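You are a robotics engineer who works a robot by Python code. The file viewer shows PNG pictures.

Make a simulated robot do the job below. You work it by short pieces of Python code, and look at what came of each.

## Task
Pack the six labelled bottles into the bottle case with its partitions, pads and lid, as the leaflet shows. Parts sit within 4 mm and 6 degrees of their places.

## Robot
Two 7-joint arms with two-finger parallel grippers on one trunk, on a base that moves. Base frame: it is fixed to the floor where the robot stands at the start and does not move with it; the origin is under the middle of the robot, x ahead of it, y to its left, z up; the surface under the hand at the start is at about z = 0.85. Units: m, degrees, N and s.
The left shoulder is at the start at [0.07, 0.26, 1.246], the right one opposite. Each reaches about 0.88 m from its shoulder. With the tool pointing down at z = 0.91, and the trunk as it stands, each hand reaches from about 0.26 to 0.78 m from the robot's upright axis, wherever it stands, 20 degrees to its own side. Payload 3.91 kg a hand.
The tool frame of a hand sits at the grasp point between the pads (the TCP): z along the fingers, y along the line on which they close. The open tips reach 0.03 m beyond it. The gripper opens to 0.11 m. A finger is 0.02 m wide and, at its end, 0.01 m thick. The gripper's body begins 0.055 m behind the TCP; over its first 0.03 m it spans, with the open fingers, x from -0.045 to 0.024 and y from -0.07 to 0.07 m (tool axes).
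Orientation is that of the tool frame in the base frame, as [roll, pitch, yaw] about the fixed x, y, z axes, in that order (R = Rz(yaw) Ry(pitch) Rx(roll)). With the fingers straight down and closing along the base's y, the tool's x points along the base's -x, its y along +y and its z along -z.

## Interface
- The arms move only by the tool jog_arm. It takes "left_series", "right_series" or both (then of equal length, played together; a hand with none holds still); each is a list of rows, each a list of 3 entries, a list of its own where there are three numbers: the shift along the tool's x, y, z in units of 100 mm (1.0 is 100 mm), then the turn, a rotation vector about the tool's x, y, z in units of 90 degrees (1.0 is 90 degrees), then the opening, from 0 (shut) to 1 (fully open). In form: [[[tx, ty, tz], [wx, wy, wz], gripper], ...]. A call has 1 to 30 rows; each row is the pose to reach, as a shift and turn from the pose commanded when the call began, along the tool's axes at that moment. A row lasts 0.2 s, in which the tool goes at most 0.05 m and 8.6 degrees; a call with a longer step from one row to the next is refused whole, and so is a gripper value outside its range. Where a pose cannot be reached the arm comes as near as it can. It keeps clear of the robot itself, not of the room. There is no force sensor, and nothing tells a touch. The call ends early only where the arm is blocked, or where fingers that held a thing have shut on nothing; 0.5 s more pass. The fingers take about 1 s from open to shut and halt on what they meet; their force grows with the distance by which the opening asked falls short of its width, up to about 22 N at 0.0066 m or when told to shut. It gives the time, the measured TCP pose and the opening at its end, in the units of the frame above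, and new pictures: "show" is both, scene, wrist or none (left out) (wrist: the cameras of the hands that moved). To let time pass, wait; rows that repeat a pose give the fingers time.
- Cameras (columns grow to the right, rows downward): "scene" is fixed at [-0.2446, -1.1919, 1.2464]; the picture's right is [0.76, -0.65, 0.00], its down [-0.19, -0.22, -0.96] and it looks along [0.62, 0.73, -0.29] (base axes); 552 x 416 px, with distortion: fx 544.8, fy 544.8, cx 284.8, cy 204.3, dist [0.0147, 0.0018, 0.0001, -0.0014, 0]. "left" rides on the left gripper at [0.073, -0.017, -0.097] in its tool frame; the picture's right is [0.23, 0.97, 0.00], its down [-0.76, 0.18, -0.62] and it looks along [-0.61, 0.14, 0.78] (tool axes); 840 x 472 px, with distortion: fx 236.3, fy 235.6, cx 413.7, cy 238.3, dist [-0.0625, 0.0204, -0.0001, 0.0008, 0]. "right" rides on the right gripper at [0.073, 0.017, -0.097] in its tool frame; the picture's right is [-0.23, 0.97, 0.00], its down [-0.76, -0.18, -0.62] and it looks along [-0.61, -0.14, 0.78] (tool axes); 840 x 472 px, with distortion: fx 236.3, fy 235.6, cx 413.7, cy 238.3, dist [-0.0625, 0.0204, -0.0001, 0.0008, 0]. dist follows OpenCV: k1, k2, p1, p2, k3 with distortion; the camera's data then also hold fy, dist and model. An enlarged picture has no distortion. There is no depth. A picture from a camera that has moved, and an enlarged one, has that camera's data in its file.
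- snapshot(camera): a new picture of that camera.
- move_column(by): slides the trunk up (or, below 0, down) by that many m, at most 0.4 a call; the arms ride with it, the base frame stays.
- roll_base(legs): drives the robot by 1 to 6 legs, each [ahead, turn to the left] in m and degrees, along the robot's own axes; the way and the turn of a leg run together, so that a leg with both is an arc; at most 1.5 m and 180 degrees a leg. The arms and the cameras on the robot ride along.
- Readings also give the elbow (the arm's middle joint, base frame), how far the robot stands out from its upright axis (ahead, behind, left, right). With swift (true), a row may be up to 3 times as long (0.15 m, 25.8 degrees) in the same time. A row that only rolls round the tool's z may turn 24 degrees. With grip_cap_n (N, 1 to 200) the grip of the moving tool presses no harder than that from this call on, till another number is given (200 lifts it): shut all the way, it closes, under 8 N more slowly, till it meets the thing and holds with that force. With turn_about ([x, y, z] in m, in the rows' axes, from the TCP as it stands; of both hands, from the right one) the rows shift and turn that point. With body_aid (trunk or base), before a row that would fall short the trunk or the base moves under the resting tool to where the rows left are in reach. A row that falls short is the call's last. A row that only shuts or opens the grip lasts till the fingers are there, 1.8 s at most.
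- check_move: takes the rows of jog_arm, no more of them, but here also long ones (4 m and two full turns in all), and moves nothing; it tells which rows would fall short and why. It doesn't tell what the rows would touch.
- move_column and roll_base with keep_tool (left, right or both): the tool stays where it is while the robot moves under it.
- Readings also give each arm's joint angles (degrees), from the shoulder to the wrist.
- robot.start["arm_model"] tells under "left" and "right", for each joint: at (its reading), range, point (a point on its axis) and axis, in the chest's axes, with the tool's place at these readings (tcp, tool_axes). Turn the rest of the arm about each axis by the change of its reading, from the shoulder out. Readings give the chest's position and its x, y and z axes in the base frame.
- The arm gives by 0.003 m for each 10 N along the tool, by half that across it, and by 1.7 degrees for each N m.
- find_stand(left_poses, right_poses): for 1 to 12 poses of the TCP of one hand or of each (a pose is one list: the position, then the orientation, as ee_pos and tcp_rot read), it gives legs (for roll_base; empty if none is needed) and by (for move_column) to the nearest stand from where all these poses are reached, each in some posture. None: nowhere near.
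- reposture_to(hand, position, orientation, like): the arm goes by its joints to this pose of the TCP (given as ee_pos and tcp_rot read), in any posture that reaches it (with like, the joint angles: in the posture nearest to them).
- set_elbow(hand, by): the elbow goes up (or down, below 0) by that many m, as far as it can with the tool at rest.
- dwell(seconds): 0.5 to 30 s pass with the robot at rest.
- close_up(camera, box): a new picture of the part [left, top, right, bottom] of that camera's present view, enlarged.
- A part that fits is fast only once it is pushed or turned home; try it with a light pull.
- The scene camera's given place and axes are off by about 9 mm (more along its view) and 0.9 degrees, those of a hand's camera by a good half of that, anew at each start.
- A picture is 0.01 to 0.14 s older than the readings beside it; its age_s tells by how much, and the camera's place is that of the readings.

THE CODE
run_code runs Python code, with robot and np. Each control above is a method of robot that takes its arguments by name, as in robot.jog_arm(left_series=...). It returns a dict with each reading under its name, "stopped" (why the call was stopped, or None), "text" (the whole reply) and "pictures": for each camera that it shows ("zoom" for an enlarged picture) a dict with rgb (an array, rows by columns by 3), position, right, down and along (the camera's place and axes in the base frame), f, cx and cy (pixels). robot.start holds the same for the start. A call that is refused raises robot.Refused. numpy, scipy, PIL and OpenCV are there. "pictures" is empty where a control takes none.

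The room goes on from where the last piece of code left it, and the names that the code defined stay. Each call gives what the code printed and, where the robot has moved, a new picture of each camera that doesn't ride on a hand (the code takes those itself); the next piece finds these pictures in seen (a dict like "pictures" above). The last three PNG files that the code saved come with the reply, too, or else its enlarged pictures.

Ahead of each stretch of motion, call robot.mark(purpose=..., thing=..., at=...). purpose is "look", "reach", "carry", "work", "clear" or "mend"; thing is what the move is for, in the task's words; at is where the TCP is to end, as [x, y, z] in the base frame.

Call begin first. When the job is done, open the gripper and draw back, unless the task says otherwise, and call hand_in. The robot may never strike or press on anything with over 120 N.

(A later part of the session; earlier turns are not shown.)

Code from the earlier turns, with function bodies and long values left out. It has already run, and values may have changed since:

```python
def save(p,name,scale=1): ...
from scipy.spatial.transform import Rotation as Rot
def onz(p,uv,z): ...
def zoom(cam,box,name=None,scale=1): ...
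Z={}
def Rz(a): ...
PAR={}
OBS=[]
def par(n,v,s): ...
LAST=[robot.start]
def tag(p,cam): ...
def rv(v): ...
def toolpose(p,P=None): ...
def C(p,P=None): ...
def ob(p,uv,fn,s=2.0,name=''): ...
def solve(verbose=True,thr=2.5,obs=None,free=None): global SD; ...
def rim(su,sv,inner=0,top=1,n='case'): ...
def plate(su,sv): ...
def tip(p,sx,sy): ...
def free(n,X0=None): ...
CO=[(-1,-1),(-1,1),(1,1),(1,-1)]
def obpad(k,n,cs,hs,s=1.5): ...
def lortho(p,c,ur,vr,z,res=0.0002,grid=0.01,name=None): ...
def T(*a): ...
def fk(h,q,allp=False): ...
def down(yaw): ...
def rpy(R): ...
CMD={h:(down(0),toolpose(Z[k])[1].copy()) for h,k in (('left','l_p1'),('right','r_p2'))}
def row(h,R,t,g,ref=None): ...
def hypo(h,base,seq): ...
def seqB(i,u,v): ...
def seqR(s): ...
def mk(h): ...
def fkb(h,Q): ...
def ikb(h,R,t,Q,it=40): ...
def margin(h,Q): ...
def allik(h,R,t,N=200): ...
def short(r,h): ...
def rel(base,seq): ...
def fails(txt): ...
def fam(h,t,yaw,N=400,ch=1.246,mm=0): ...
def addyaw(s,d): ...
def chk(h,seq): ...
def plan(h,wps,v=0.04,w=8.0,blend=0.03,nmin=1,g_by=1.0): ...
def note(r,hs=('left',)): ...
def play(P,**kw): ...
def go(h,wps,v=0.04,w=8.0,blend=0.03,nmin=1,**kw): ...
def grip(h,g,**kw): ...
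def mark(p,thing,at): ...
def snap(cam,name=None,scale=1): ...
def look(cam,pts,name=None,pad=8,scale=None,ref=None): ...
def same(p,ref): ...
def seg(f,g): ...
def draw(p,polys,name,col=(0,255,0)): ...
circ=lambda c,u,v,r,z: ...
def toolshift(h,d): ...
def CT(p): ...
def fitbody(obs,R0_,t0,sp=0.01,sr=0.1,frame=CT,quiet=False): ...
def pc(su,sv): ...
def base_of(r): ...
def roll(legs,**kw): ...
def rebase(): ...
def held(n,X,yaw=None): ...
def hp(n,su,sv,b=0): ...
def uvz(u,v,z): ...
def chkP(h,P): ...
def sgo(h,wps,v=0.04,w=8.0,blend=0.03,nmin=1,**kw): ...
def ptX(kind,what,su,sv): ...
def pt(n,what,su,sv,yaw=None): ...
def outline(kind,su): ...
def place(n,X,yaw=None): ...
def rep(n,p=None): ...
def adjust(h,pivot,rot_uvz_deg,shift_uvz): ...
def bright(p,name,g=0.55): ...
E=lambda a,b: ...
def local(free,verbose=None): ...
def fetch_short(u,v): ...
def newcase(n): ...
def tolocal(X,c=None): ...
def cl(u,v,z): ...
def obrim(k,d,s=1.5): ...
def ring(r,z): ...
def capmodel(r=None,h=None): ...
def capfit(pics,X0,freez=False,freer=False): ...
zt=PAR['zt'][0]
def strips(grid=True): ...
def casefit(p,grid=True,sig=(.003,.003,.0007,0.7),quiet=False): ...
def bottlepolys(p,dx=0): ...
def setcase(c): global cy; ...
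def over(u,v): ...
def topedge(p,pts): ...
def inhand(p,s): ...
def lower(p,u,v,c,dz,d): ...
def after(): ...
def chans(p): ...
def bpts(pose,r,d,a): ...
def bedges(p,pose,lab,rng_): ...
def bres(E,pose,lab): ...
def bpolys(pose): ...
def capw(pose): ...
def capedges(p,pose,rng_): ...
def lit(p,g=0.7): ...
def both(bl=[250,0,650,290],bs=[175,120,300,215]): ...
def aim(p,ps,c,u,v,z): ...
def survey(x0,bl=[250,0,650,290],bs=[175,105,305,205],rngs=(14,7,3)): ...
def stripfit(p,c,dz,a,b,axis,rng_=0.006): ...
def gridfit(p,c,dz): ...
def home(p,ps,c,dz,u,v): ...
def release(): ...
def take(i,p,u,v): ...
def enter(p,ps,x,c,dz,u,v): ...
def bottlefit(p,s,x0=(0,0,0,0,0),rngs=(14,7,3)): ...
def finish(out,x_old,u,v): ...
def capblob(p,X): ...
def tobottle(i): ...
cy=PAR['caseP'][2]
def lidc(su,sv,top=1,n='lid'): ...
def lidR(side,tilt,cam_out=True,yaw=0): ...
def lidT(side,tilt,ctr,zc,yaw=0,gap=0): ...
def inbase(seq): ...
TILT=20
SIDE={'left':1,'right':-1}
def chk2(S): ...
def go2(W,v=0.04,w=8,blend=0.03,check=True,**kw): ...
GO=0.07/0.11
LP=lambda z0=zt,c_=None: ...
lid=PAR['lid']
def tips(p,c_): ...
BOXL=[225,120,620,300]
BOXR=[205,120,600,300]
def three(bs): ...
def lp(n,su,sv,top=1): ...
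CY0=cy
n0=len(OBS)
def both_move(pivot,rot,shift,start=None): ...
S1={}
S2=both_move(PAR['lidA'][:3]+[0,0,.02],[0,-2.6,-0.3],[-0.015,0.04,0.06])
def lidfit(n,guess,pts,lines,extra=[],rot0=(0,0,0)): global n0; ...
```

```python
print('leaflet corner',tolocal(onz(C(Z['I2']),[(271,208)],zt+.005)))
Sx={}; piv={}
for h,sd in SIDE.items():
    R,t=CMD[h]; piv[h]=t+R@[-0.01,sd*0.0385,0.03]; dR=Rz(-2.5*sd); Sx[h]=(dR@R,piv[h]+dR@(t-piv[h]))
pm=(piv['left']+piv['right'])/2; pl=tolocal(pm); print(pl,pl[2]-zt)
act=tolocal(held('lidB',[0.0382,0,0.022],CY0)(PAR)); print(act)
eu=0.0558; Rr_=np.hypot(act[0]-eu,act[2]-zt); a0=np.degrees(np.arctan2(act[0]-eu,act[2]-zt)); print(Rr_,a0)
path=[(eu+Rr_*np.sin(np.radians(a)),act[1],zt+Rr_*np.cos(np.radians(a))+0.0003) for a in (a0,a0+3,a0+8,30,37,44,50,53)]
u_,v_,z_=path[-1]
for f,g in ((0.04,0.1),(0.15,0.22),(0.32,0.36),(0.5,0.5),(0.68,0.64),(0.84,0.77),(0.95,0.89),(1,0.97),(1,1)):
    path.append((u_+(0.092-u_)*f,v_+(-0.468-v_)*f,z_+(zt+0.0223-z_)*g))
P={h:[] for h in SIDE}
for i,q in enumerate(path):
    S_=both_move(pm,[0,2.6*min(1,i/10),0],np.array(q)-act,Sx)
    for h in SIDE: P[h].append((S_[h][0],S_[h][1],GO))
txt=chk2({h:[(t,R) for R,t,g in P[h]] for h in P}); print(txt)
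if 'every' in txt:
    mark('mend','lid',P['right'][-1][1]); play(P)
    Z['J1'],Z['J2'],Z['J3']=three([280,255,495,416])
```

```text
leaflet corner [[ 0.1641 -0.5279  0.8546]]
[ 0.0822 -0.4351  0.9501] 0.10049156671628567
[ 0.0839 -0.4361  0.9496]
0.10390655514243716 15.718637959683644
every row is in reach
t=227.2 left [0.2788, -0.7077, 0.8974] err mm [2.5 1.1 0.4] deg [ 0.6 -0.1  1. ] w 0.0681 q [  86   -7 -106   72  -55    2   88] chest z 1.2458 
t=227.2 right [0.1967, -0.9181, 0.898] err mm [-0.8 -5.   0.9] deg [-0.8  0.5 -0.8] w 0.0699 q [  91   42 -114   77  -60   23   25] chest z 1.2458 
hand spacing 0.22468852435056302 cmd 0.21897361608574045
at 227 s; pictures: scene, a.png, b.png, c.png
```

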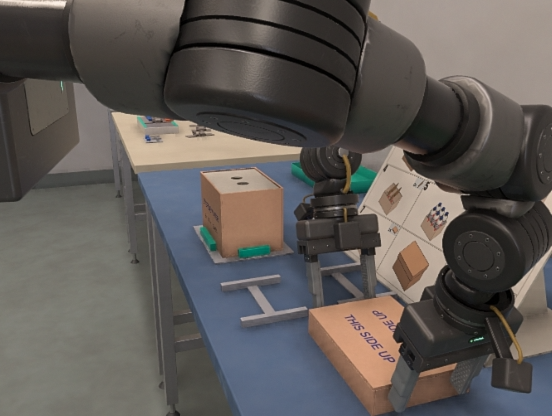

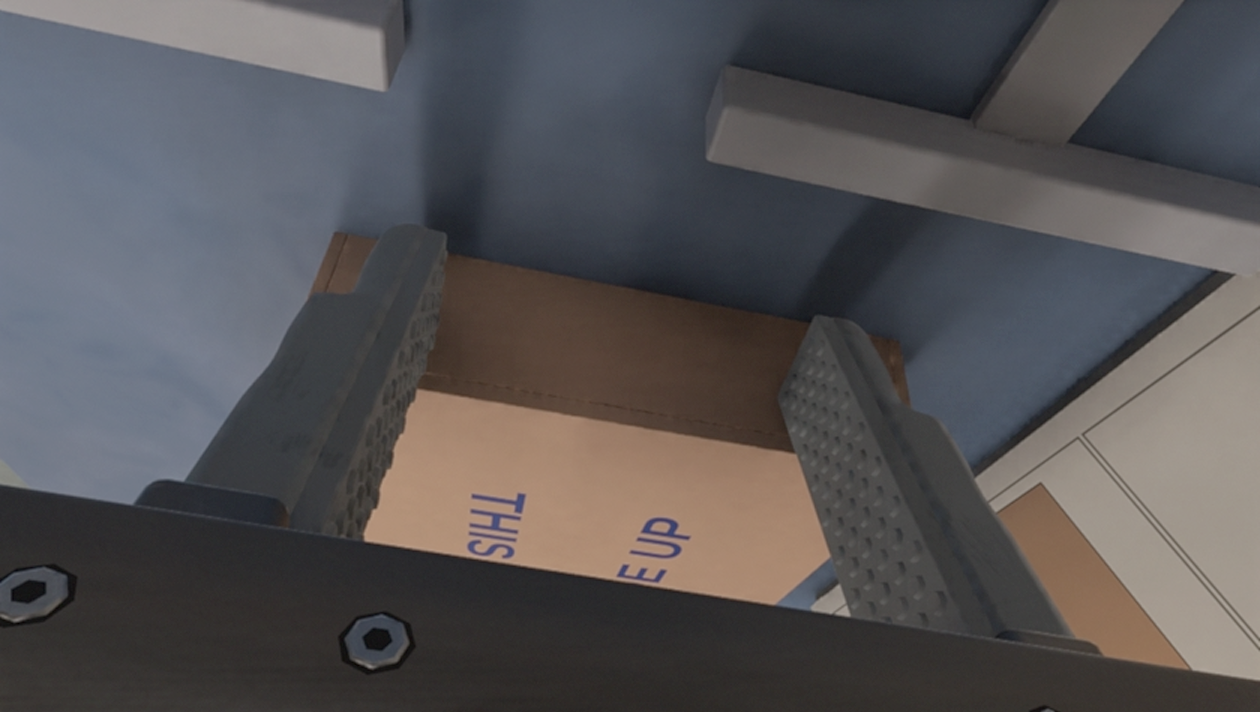

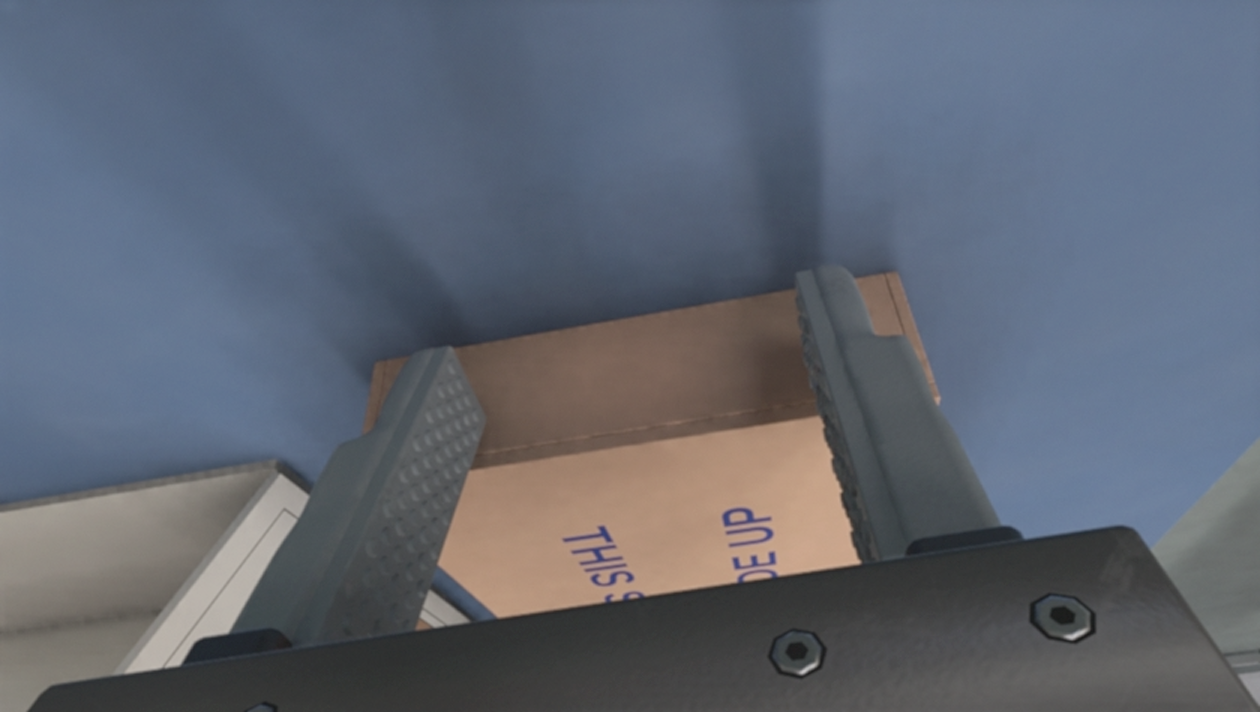

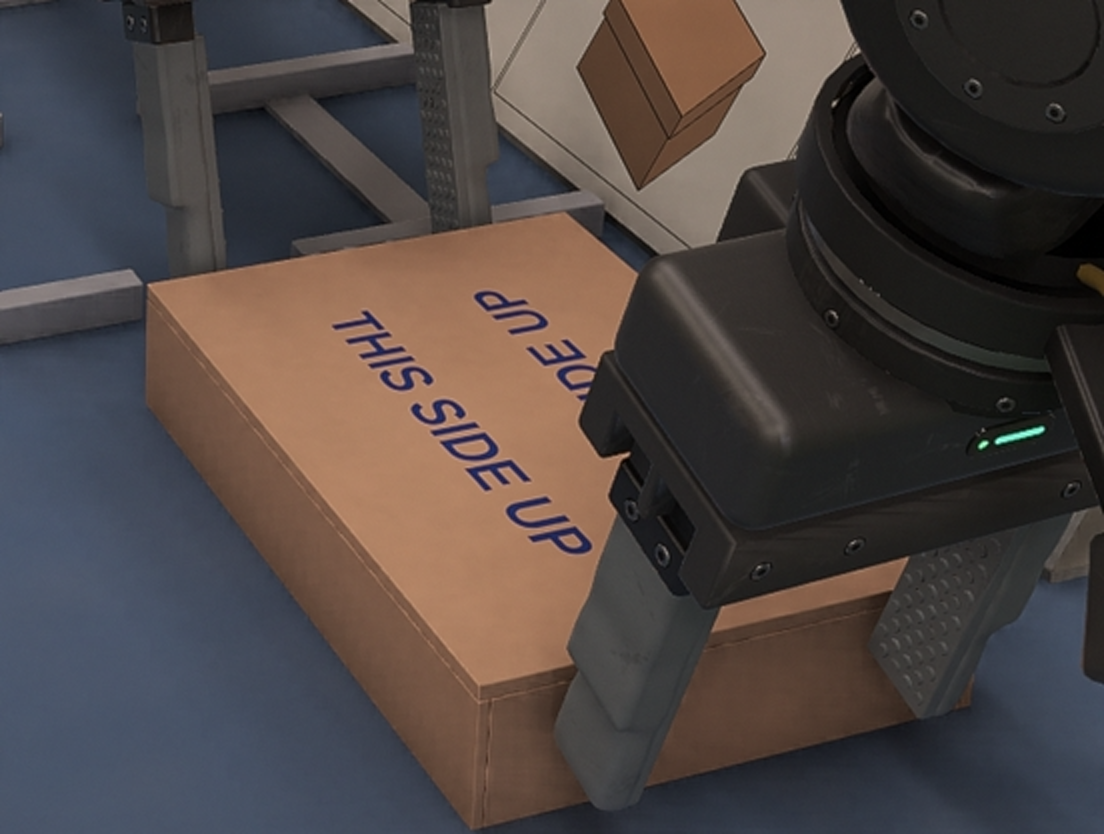

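```python
for k in ['J1','J2','J3']: print(k,Z[k]['rgb'].shape, Z[k].get('stop'))
bright(Z['J1'],'a.png',0.7); bright(Z['J2'],'b.png',0.8); save(Z['J3'],'c.png')
print(BOXL,BOXR)
```

```text
J1 (712, 1260, 3) n_left_110
J2 (712, 1260, 3) n_right_110
J3 (834, 1104, 3) n_scene_110
[225, 120, 620, 300] [205, 120, 600, 300]
at 227 s; pictures: a.png, b.png, c.png
```

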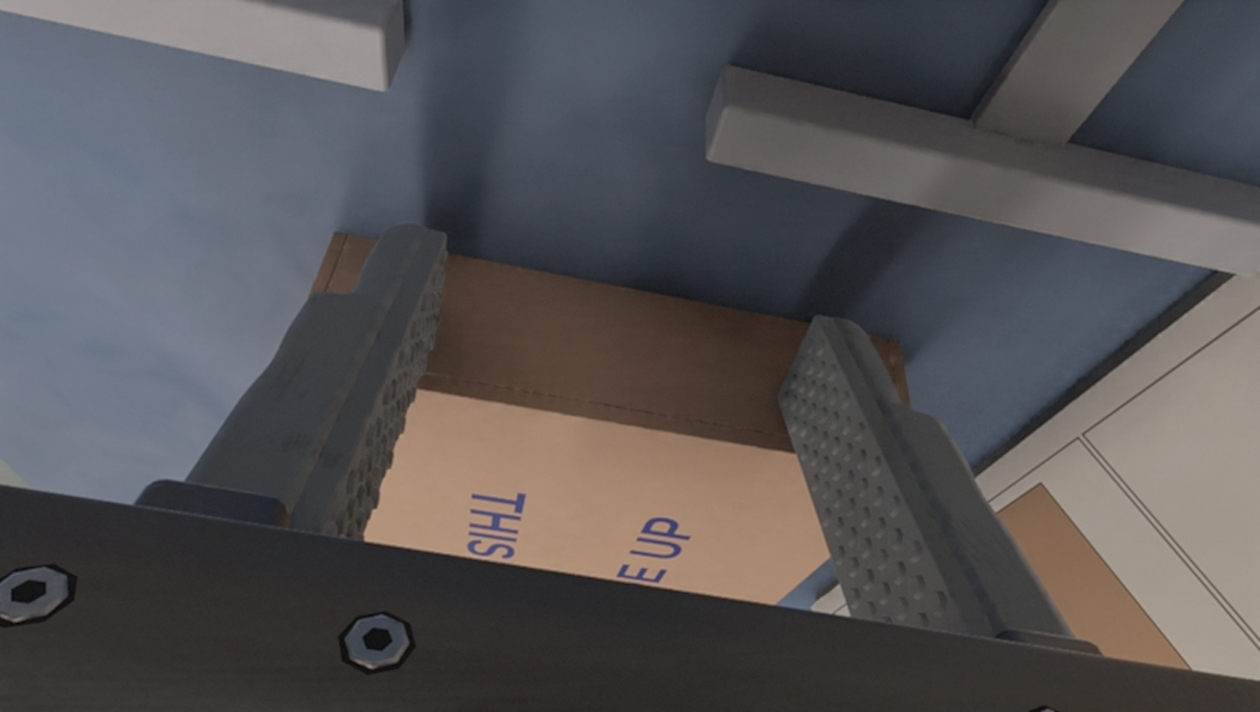

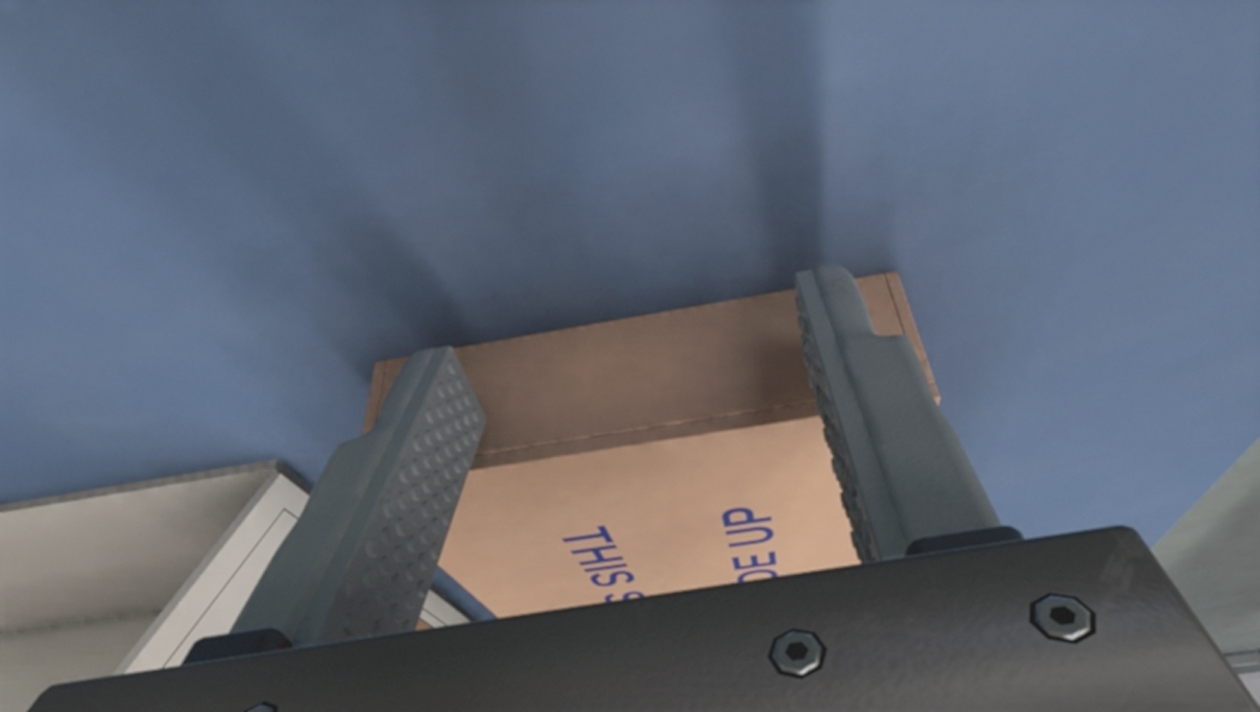

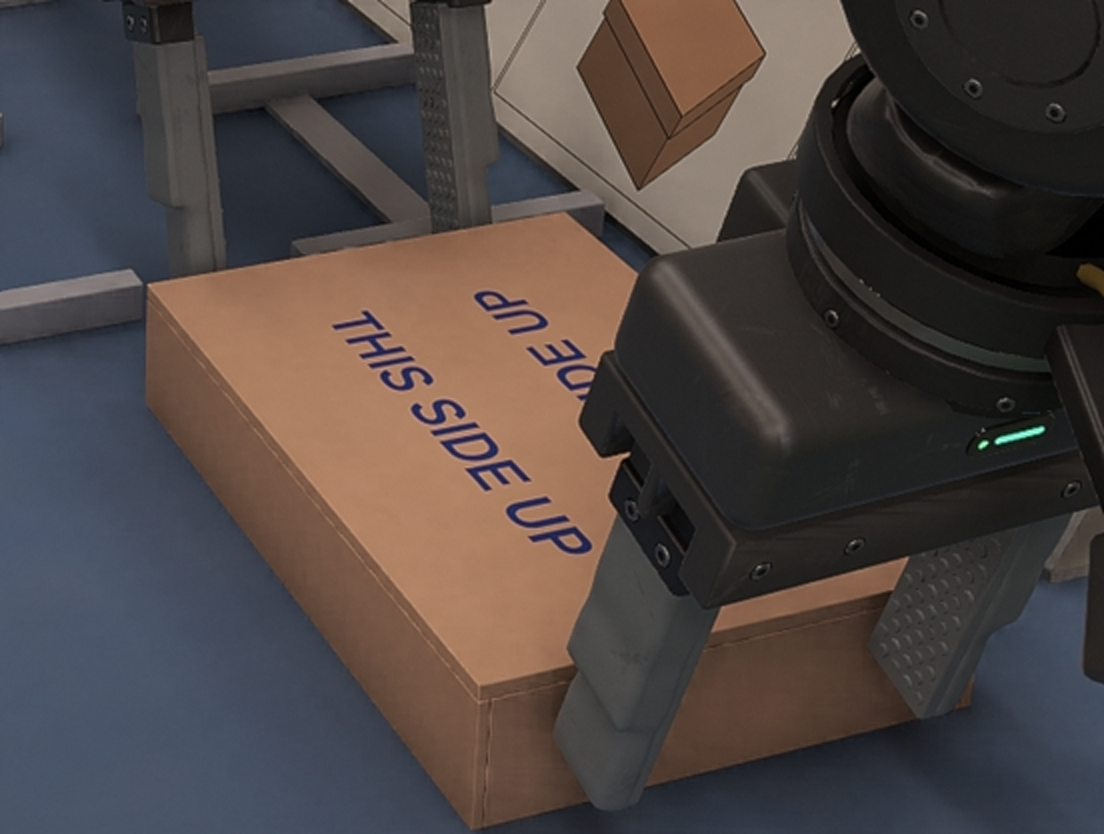

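```python
lidfit('lidC',cl(0.054,-0.468,0.8496),
 {'J1':{(-1,1,0):(334,231),(1,1,0):(899,339)},
  'J2':{(-1,-1,0):(897,271),(1,-1,0):(375,362),(-1,-1):(941,400)},
  'J3':{(-1,1):(147,285),(1,1):(565,212),(-1,-1):(479,687),(-1,1,0):(146,403),(-1,-1,0):(473,829),(1,-1,0):(970,703)}},
 [('J1',(-1,1),(1,1),[(419,390),(796,452)]),('J2',(-1,-1),(1,-1),[(470,470),(820,416)])])
print(PAR['lid'],tolocal(np.r_[PAR['lid'][:2],0]))
for h in SIDE:
    R,t=CMD[h]; print(h,tolocal(t),np.degrees(Rot.from_matrix(R@lidR(SIDE[h],TILT,True,cy).T).as_rotvec()))
print(LAST[0]['text'])
```

```text
rms 0.764978050262782
lidC uvz [ 0.0554 -0.4681  0.8493] rot about u,v,z [-0.1268 -0.0005 -0.3043]
left tips in lid mm [[35.9, 92.0, 22.7], [-40.2, 94.4, 23.0]] vs cmd [ 1.8  2.  -0.2] [0.55 0.16 0.99]
right tips in lid mm [[-41.5, -95.4, 22.6], [36.3, -91.5, 22.4]] vs cmd [ 0.3 -4.4 -0.1] [-0.8   0.1  -0.75]
[  0.2394  -0.8207 -20.74  ] [ 0.0587 -0.4751  0.    ]
left [ 0.0528 -0.3575  0.897 ] [-0.1123  0.0429 -3.1442]
right [ 0.053  -0.5765  0.8971] [ 0.0991 -0.0393  3.3507]
t: 227.2
left_ee_pos: [0.2788, -0.7077, 0.8974]
left_tcp_rot: [-179.8, 19.5, 66.8]
left_gripper_width: 0.0681
left_joint angles: [86.1, -7.0, -105.9, 72.1, -54.6, 1.8, 88.4]
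left_elbow: [0.3645, -0.4042, 1.212]
right_ee_pos: [0.1967, -0.9181, 0.898]
right_tcp_rot: [179.8, 19.2, -108.7]
right_gripper_width: 0.0699
right_joint angles: [90.9, 42.3, -113.6, 77.1, -59.8, 23.4, 24.9]
right_elbow: [-0.0502, -0.9466, 1.2392]
left joints allow a turn about the tool's z of: [290.0, -100.0]
right joints allow a turn about the tool's z of: [160.0, -210.0]
trunk travel left (down, up): [-0.756, 0.184]
robot x, y, heading: [-0.1088, -0.333, -31.5]
stands out: [0.636, 0.284, 0.323, 0.573]
chest position: [-0.1078, -0.3332, 1.2458]
chest axes: [[0.8533, -0.5214, -0.0001], [0.5214, 0.8533, 0.0003], [-0.0001, -0.0003, 1.0]]
at 227 s; pictures: none, as the robot has not moved
```

```python
LC=PAR['lidC'][:3].copy(); LY=CY0-0.30; GO2=0.102/0.11; zt=0.8496
W={h:[(lidT(sd,TILT,LC,zt+0.022,LY,0.004),lidR(sd,TILT,True,LY),None),(lidT(sd,TILT,LC,zt+0.015,LY,0.004),None,GO2)] for h,sd in SIDE.items()}
mark('mend','lid',W['left'][-1][0])
go2(W,v=0.006,w=2,blend=0.002)
print(Z['J3']['f'],Z['J3']['cx'],Z['J3']['cy'])
sc=Z['J3']['f']/544.8; BS=[284.8-Z['J3']['cx']/sc,204.3-Z['J3']['cy']/sc]; BS=BS+[BS[0]+1104/sc,BS[1]+834/sc]; print(BS)
Z['K1'],Z['K2'],Z['K3']=three(BS)
```

```text
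t=228.6 left [0.2812, -0.707, 0.8893] err mm [-0.1 -1.8 -0.1] deg [0.  0.1 0.3] w 0.1022 q [  85   -6 -106   72  -54    0   90] chest z 1.2458 
t=228.6 right [0.1983, -0.9202, 0.8905] err mm [1.7 0.6 1.1] deg [-0.3 -0.1  0.1] w 0.1024 q [  89   43 -113   77  -58   23   27] chest z 1.2458 
2799.8 25.1 -255.3
[279.9159082791628, 253.97763411672264, 494.73810986499035, 416.26179727123366]
hand spacing 0.22853256571809683 cmd 0.23167765820080546
at 229 s; pictures: scene, a.png, b.png, c.png
```

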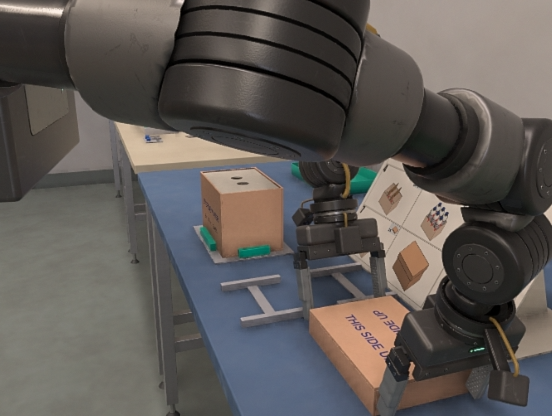

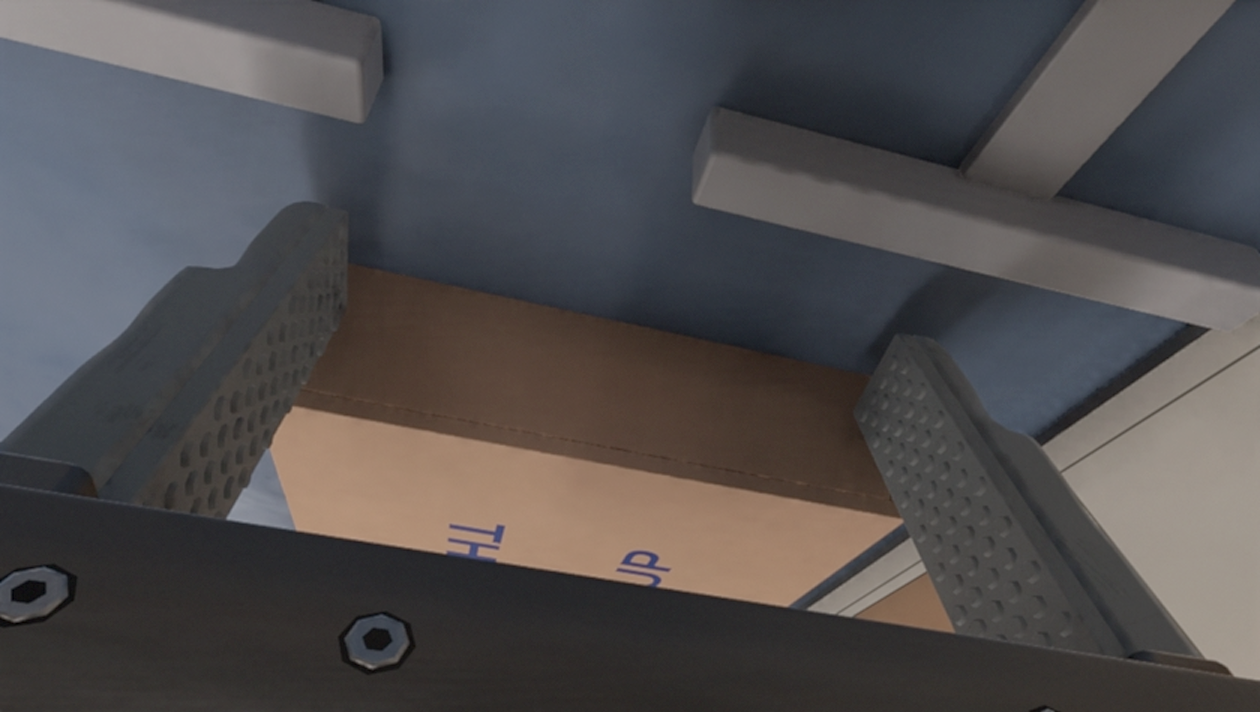

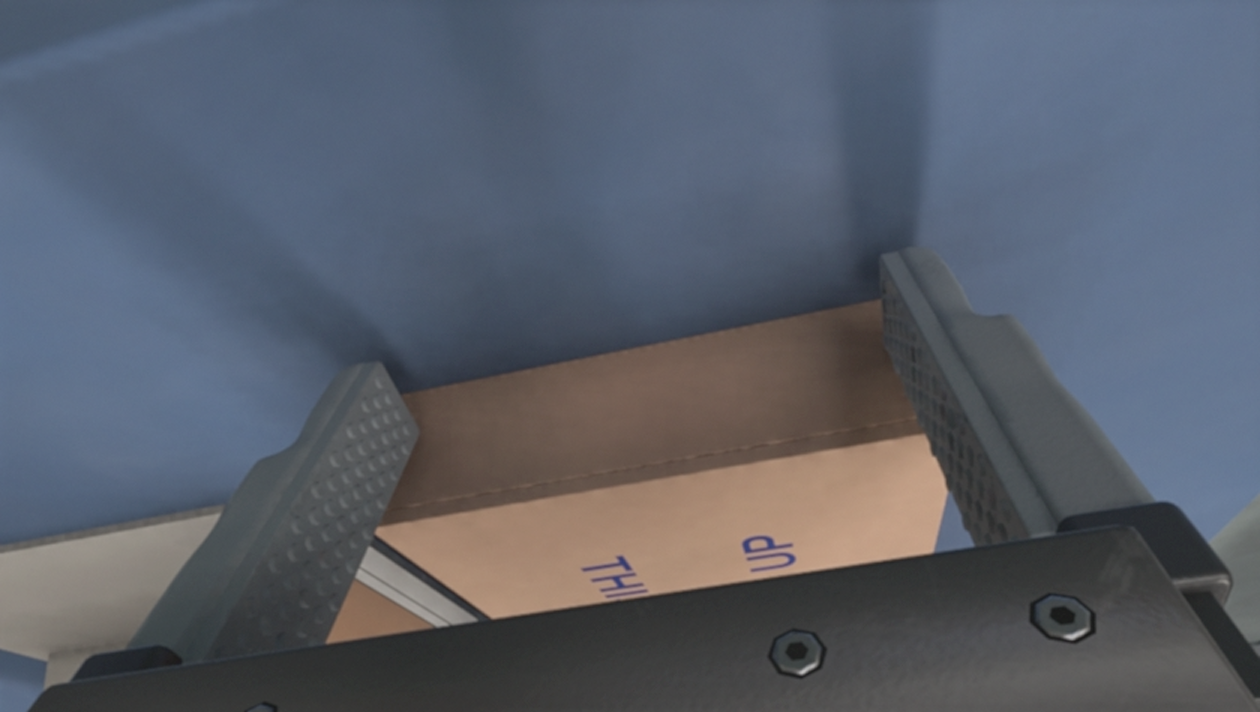

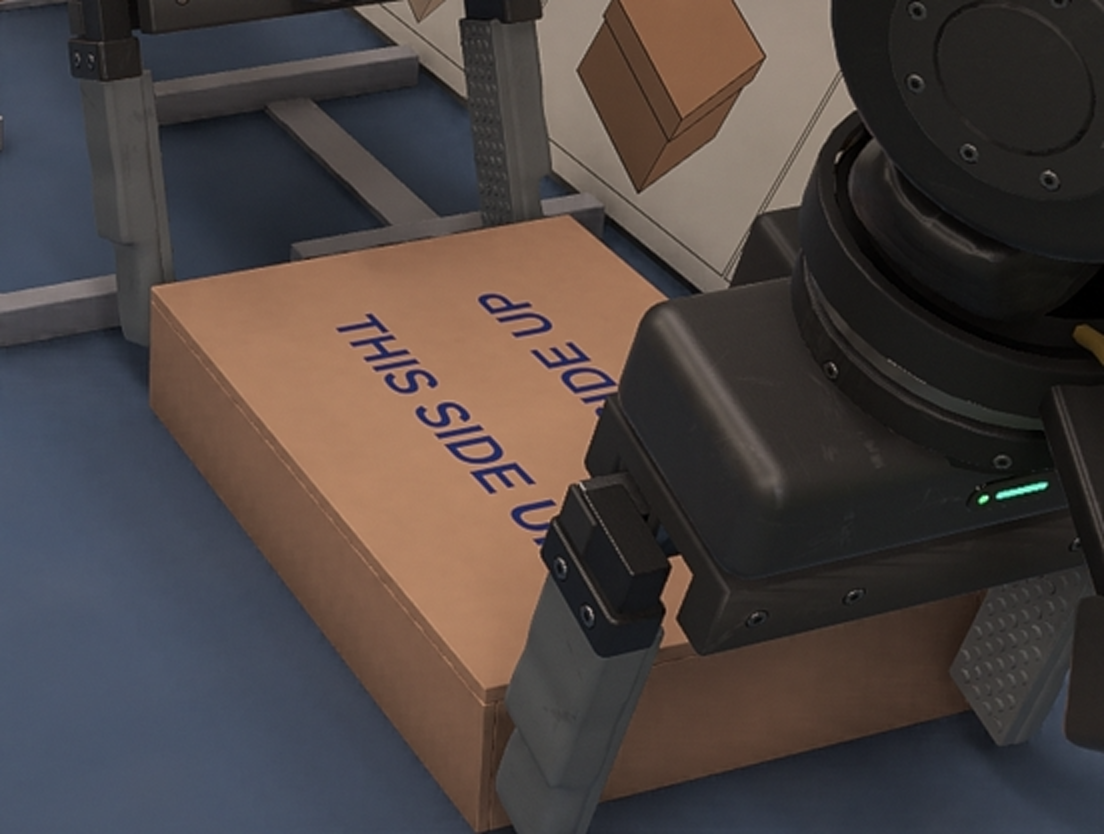

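```python
lidfit('lidE',LC,
 {'K1':{},'K2':{},'K3':{(-1,1):(151,288),(1,1):(568,215),(-1,-1):(485,690),(-1,1,0):(150,405),(-1,-1,0):(478,832)}},
 [('K1',(-1,1,0),(1,1,0),[(352,263),(868,375)]),('K1',(-1,1),(1,1),[(295,406),(898,517)]),('K1',(-1,1),(-1,-1),[(272,450),(296,528)]),('K1',(1,1),(1,-1),[(900,524),(792,604)]),
  ('K2',(-1,-1,0),(1,-1,0),[(405,394),(878,299)]),('K2',(-1,-1),(1,-1),[(385,525),(922,434)]),('K2',(1,-1),(1,1),[(380,535),(490,616)]),('K2',(-1,-1),(-1,1),[(946,495),(935,550)])])
```

```text
rms 0.5883263661935101
lidE uvz [ 0.0565 -0.4685  0.8494] rot about u,v,z [-0.1215 -0.1021 -0.2807]
left tips in lid mm [[54.8, 95.6, 14.4], [-55.4, 95.1, 15.0]] vs cmd [ 0.7 -1.2 -0.7] [-0.02  0.2   0.3 ]
right tips in lid mm [[-55.5, -95.0, 14.5], [54.9, -95.0, 14.8]] vs cmd [ 0.7  0.9 -0.3] [-0.11 -0.24  0.06]
at 229 s; pictures: none, as the robot has not moved
```

```python
W={h:[(lidT(sd,TILT,LC+uvz(0,-0.0003,0),zt+0.015,LY,-0.0052),None,None)] for h,sd in SIDE.items()}
mark('reach','lid',W['left'][-1][0])
go2(W,v=0.003,w=2,blend=0.002)
Z['L1'],Z['L2'],Z['L3']=three(BS)
def defl():
    for h in SIDE:
        p=tag(zoom(h,BOXL,None,1),h)
        print(h,'vs cmd uvz',np.round((tolocal(p['tt'])-tolocal(CMD[h][1]))*1000,1),np.round(np.degrees(Rz(cy).T@Rot.from_matrix(p['Rt']@CMD[h][0].T).as_rotvec()),2))
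defl()
```

```text
t=229.9 left [0.2802, -0.7105, 0.8888] err mm [ 2.4  3.5 -0.6] deg [ 0.9 -0.2  0.3] w 0.1022 q [  85   -8 -106   70  -55    1   89] chest z 1.2458 
t=229.9 right [0.1993, -0.9167, 0.8896] err mm [-0.5 -4.2  0.2] deg [-1.1  0.2 -0.1] w 0.1024 q [  90   43 -112   77  -59   21   28] chest z 1.2458 
hand spacing 0.22096485494136597 cmd 0.21327765820080552
left vs cmd uvz [ 1.1  3.8 -0.8] [0.9  0.18 0.2 ]
right vs cmd uvz [ 0.9 -3.9  0. ] [-1.03 -0.22  0.01]
at 230 s; pictures: scene, a.png, b.png, c.png
```

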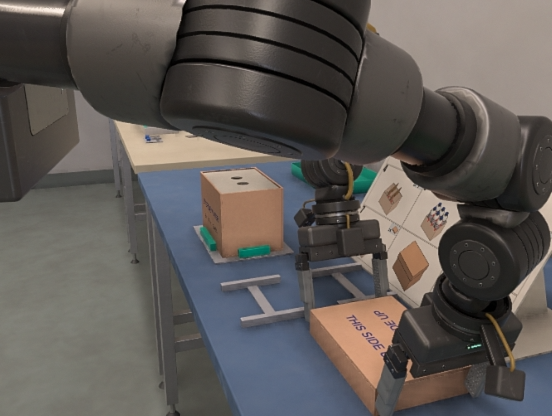

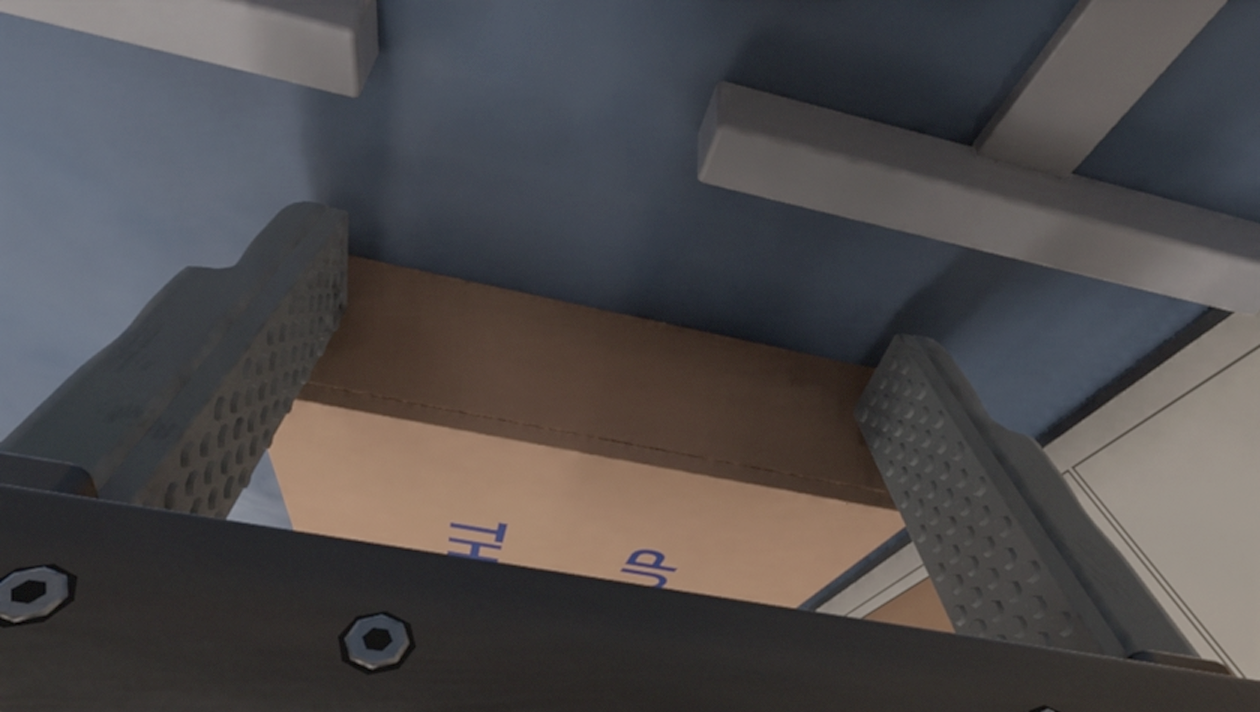

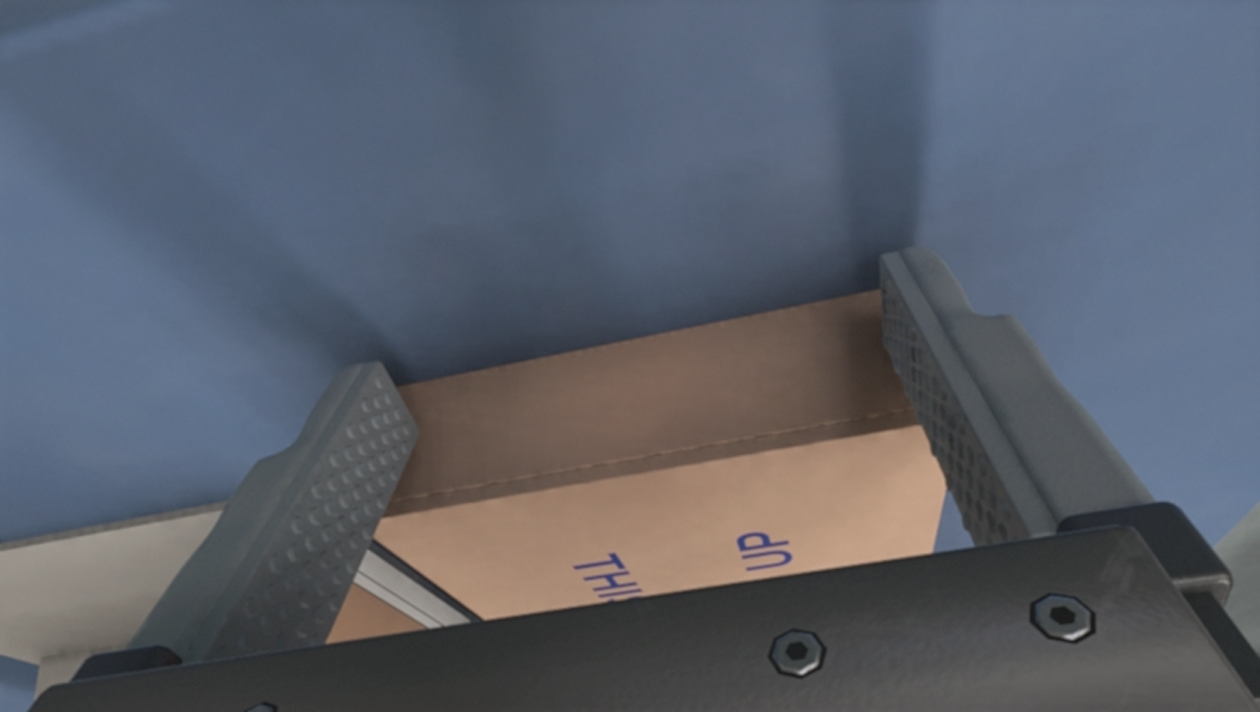

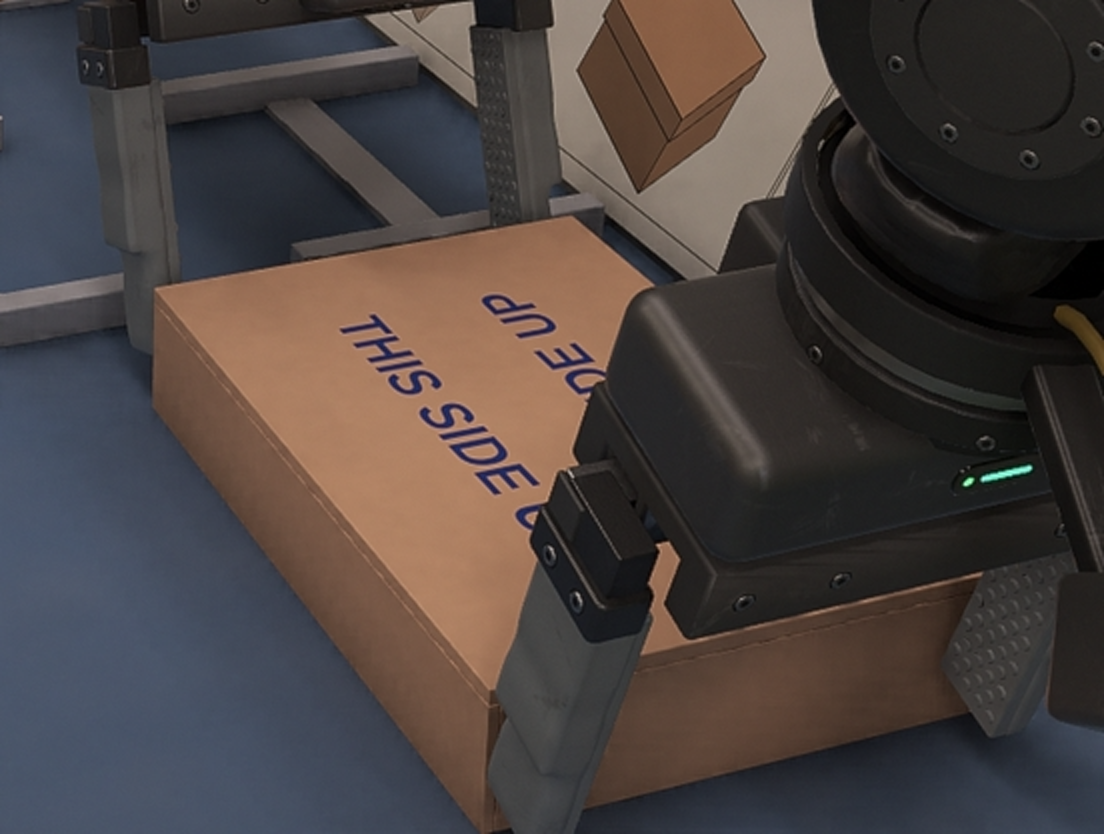

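```python
G0={h:CMD[h] for h in SIDE}
W={h:[(CMD[h][1]+uvz(-0.002,0.002,0.03),None,None)] for h in SIDE}
mark('carry','lid',W['left'][-1][0])
go2(W,v=0.006,w=2,blend=0.002)
Z['M1'],Z['M2'],Z['M3']=three(BS); defl()
```

```text
t=231.9 left [0.2798, -0.7086, 0.9199] err mm [3.2 2.8 0.5] deg [ 0.8 -0.3  0.1] w 0.1022 q [  88   -7 -105   74  -56    2   92] chest z 1.2463 
t=231.9 right [0.1985, -0.9132, 0.9193] err mm [-0.2 -3.3 -0.1] deg [-0.8  0.3 -0.1] w 0.1024 q [  92   44 -111   80  -62   22   29] chest z 1.2463 
hand spacing 0.22089860567637787 cmd 0.21327765820080552
left vs cmd uvz [ 1.5  3.7 -0.3] [0.9  0.04 0.13]
right vs cmd uvz [ 0.7 -3.9  0.2] [-0.82 -0.01 -0.06]
at 232 s; pictures: scene, a.png, b.png, c.png
```

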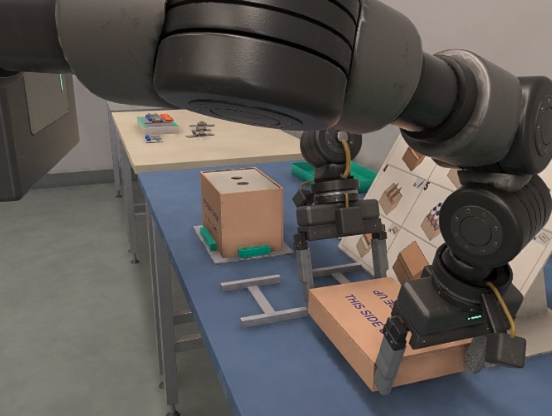

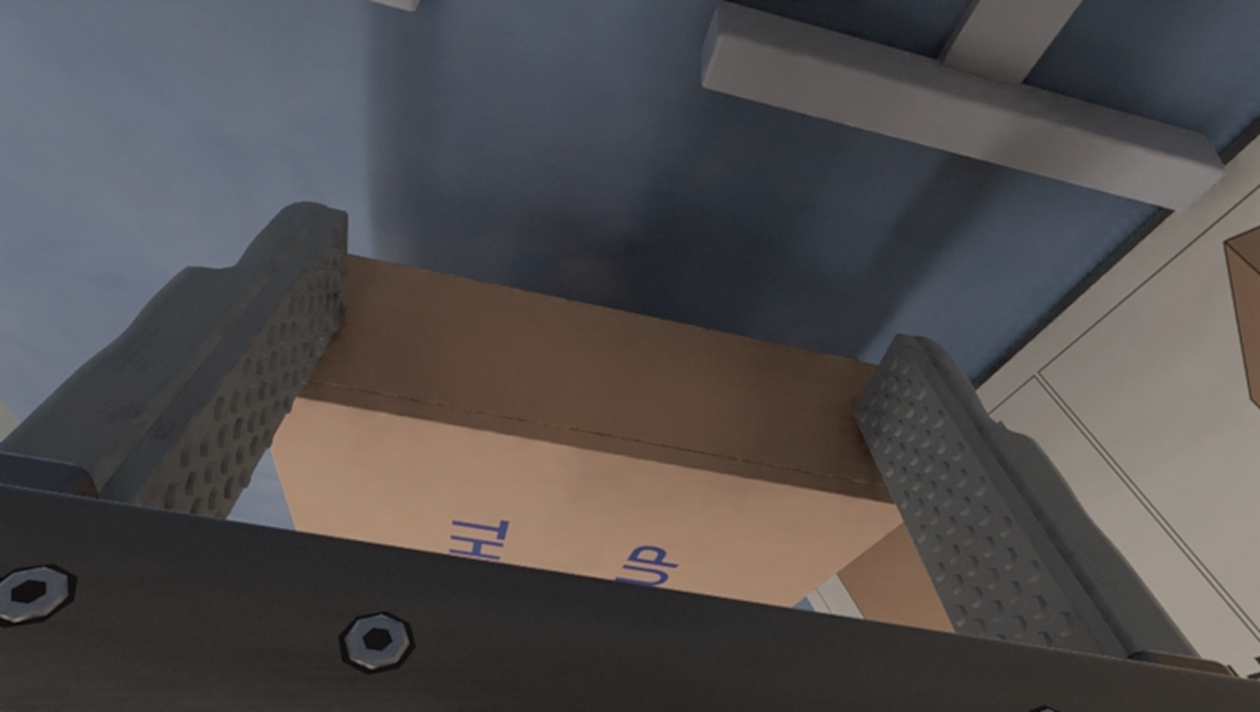

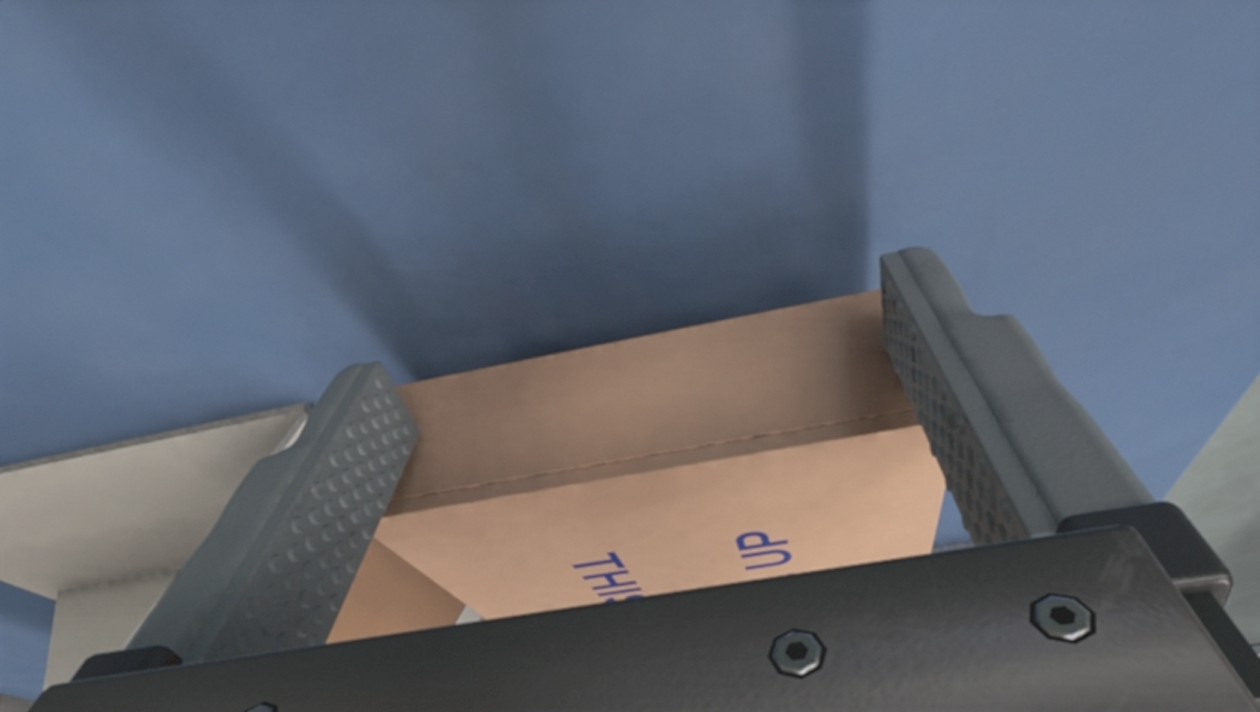

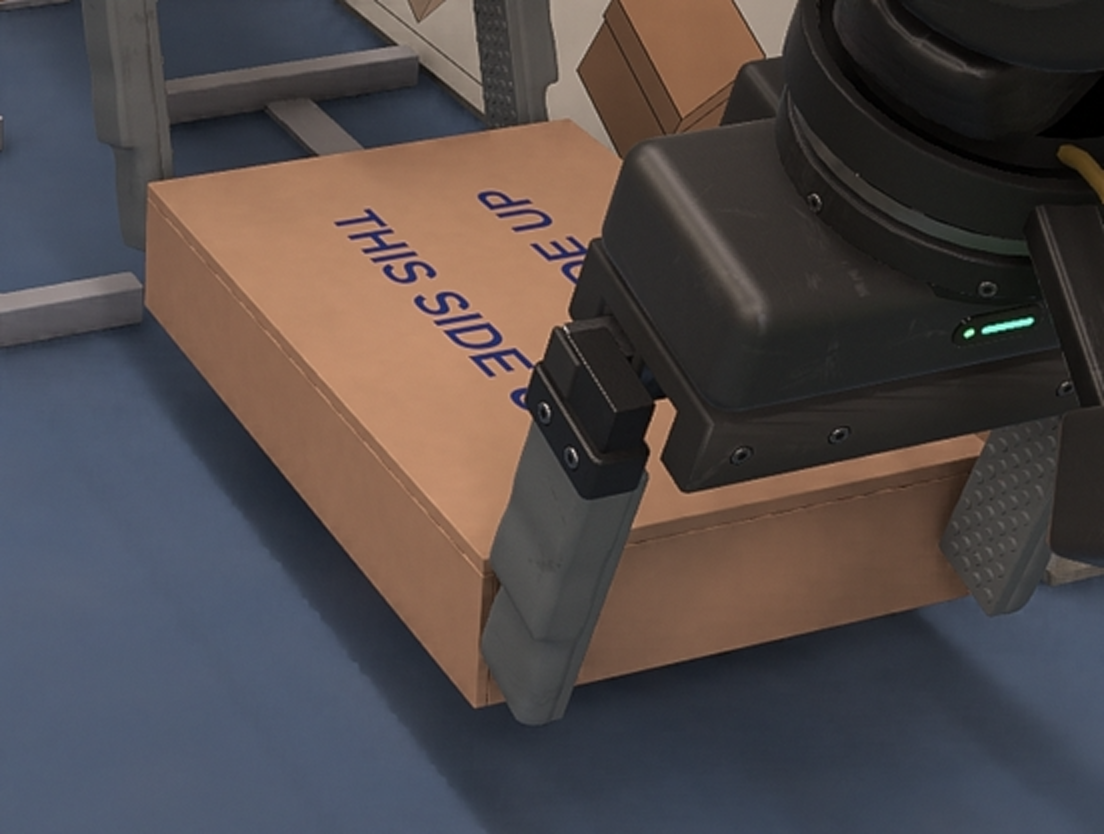

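```python
L0=np.array([0.057,-0.4692,0.8496])   # lid (case frame) when the hands were at G0
def lidto(u,v,z,rot=(0,0,0)):
    M=both_move(cl(*L0),rot,np.array([u,v,z])-L0,G0); return {h:(M[h][1],M[h][0],None) for h in SIDE}
def path(*w): 
    a=[lidto(*x) for x in w]; return {h:[x[h] for x in a] for h in SIDE}
full=path((0.02,-0.30,0.975),(0,-0.2,1.0),(0,-0.1,1.0),(0,0,0.995),(0,0,0.94))
print(chk2({h:[(x[0],x[1]) for x in full[h]] for h in SIDE}))
W=path((0.02,-0.30,0.975,(0,0,0.15)))
mark('carry','lid',W['left'][-1][0])
go2(W,v=0.014,w=2,blend=0.02)
Z['N1'],Z['N2'],Z['N3']=three([235,140,450,302]); defl()
```

```text
every row is in reach
t=235.5 left [0.306, -0.5396, 1.0147] err mm [ 2.   3.2 -0.1] deg [ 0.9 -0.2 -0.2] w 0.1022 q [ 98  20 -97 115 -64   0 106] chest z 1.2504 
t=235.5 right [0.2257, -0.7456, 1.0151] err mm [-0.9 -4.1  0.3] deg [-1.   0.4 -0.3] w 0.1024 q [  99   37 -100  108  -66   14   63] chest z 1.2504 
hand spacing 0.22103636478702549 cmd 0.2132776582008056
left vs cmd uvz [0.9 3.8 0.2] [ 0.92  0.12 -0.16]
right vs cmd uvz [ 0.1 -3.9  0.2] [-1.01 -0.01 -0.25]
at 236 s; pictures: scene, a.png, b.png, c.png
```

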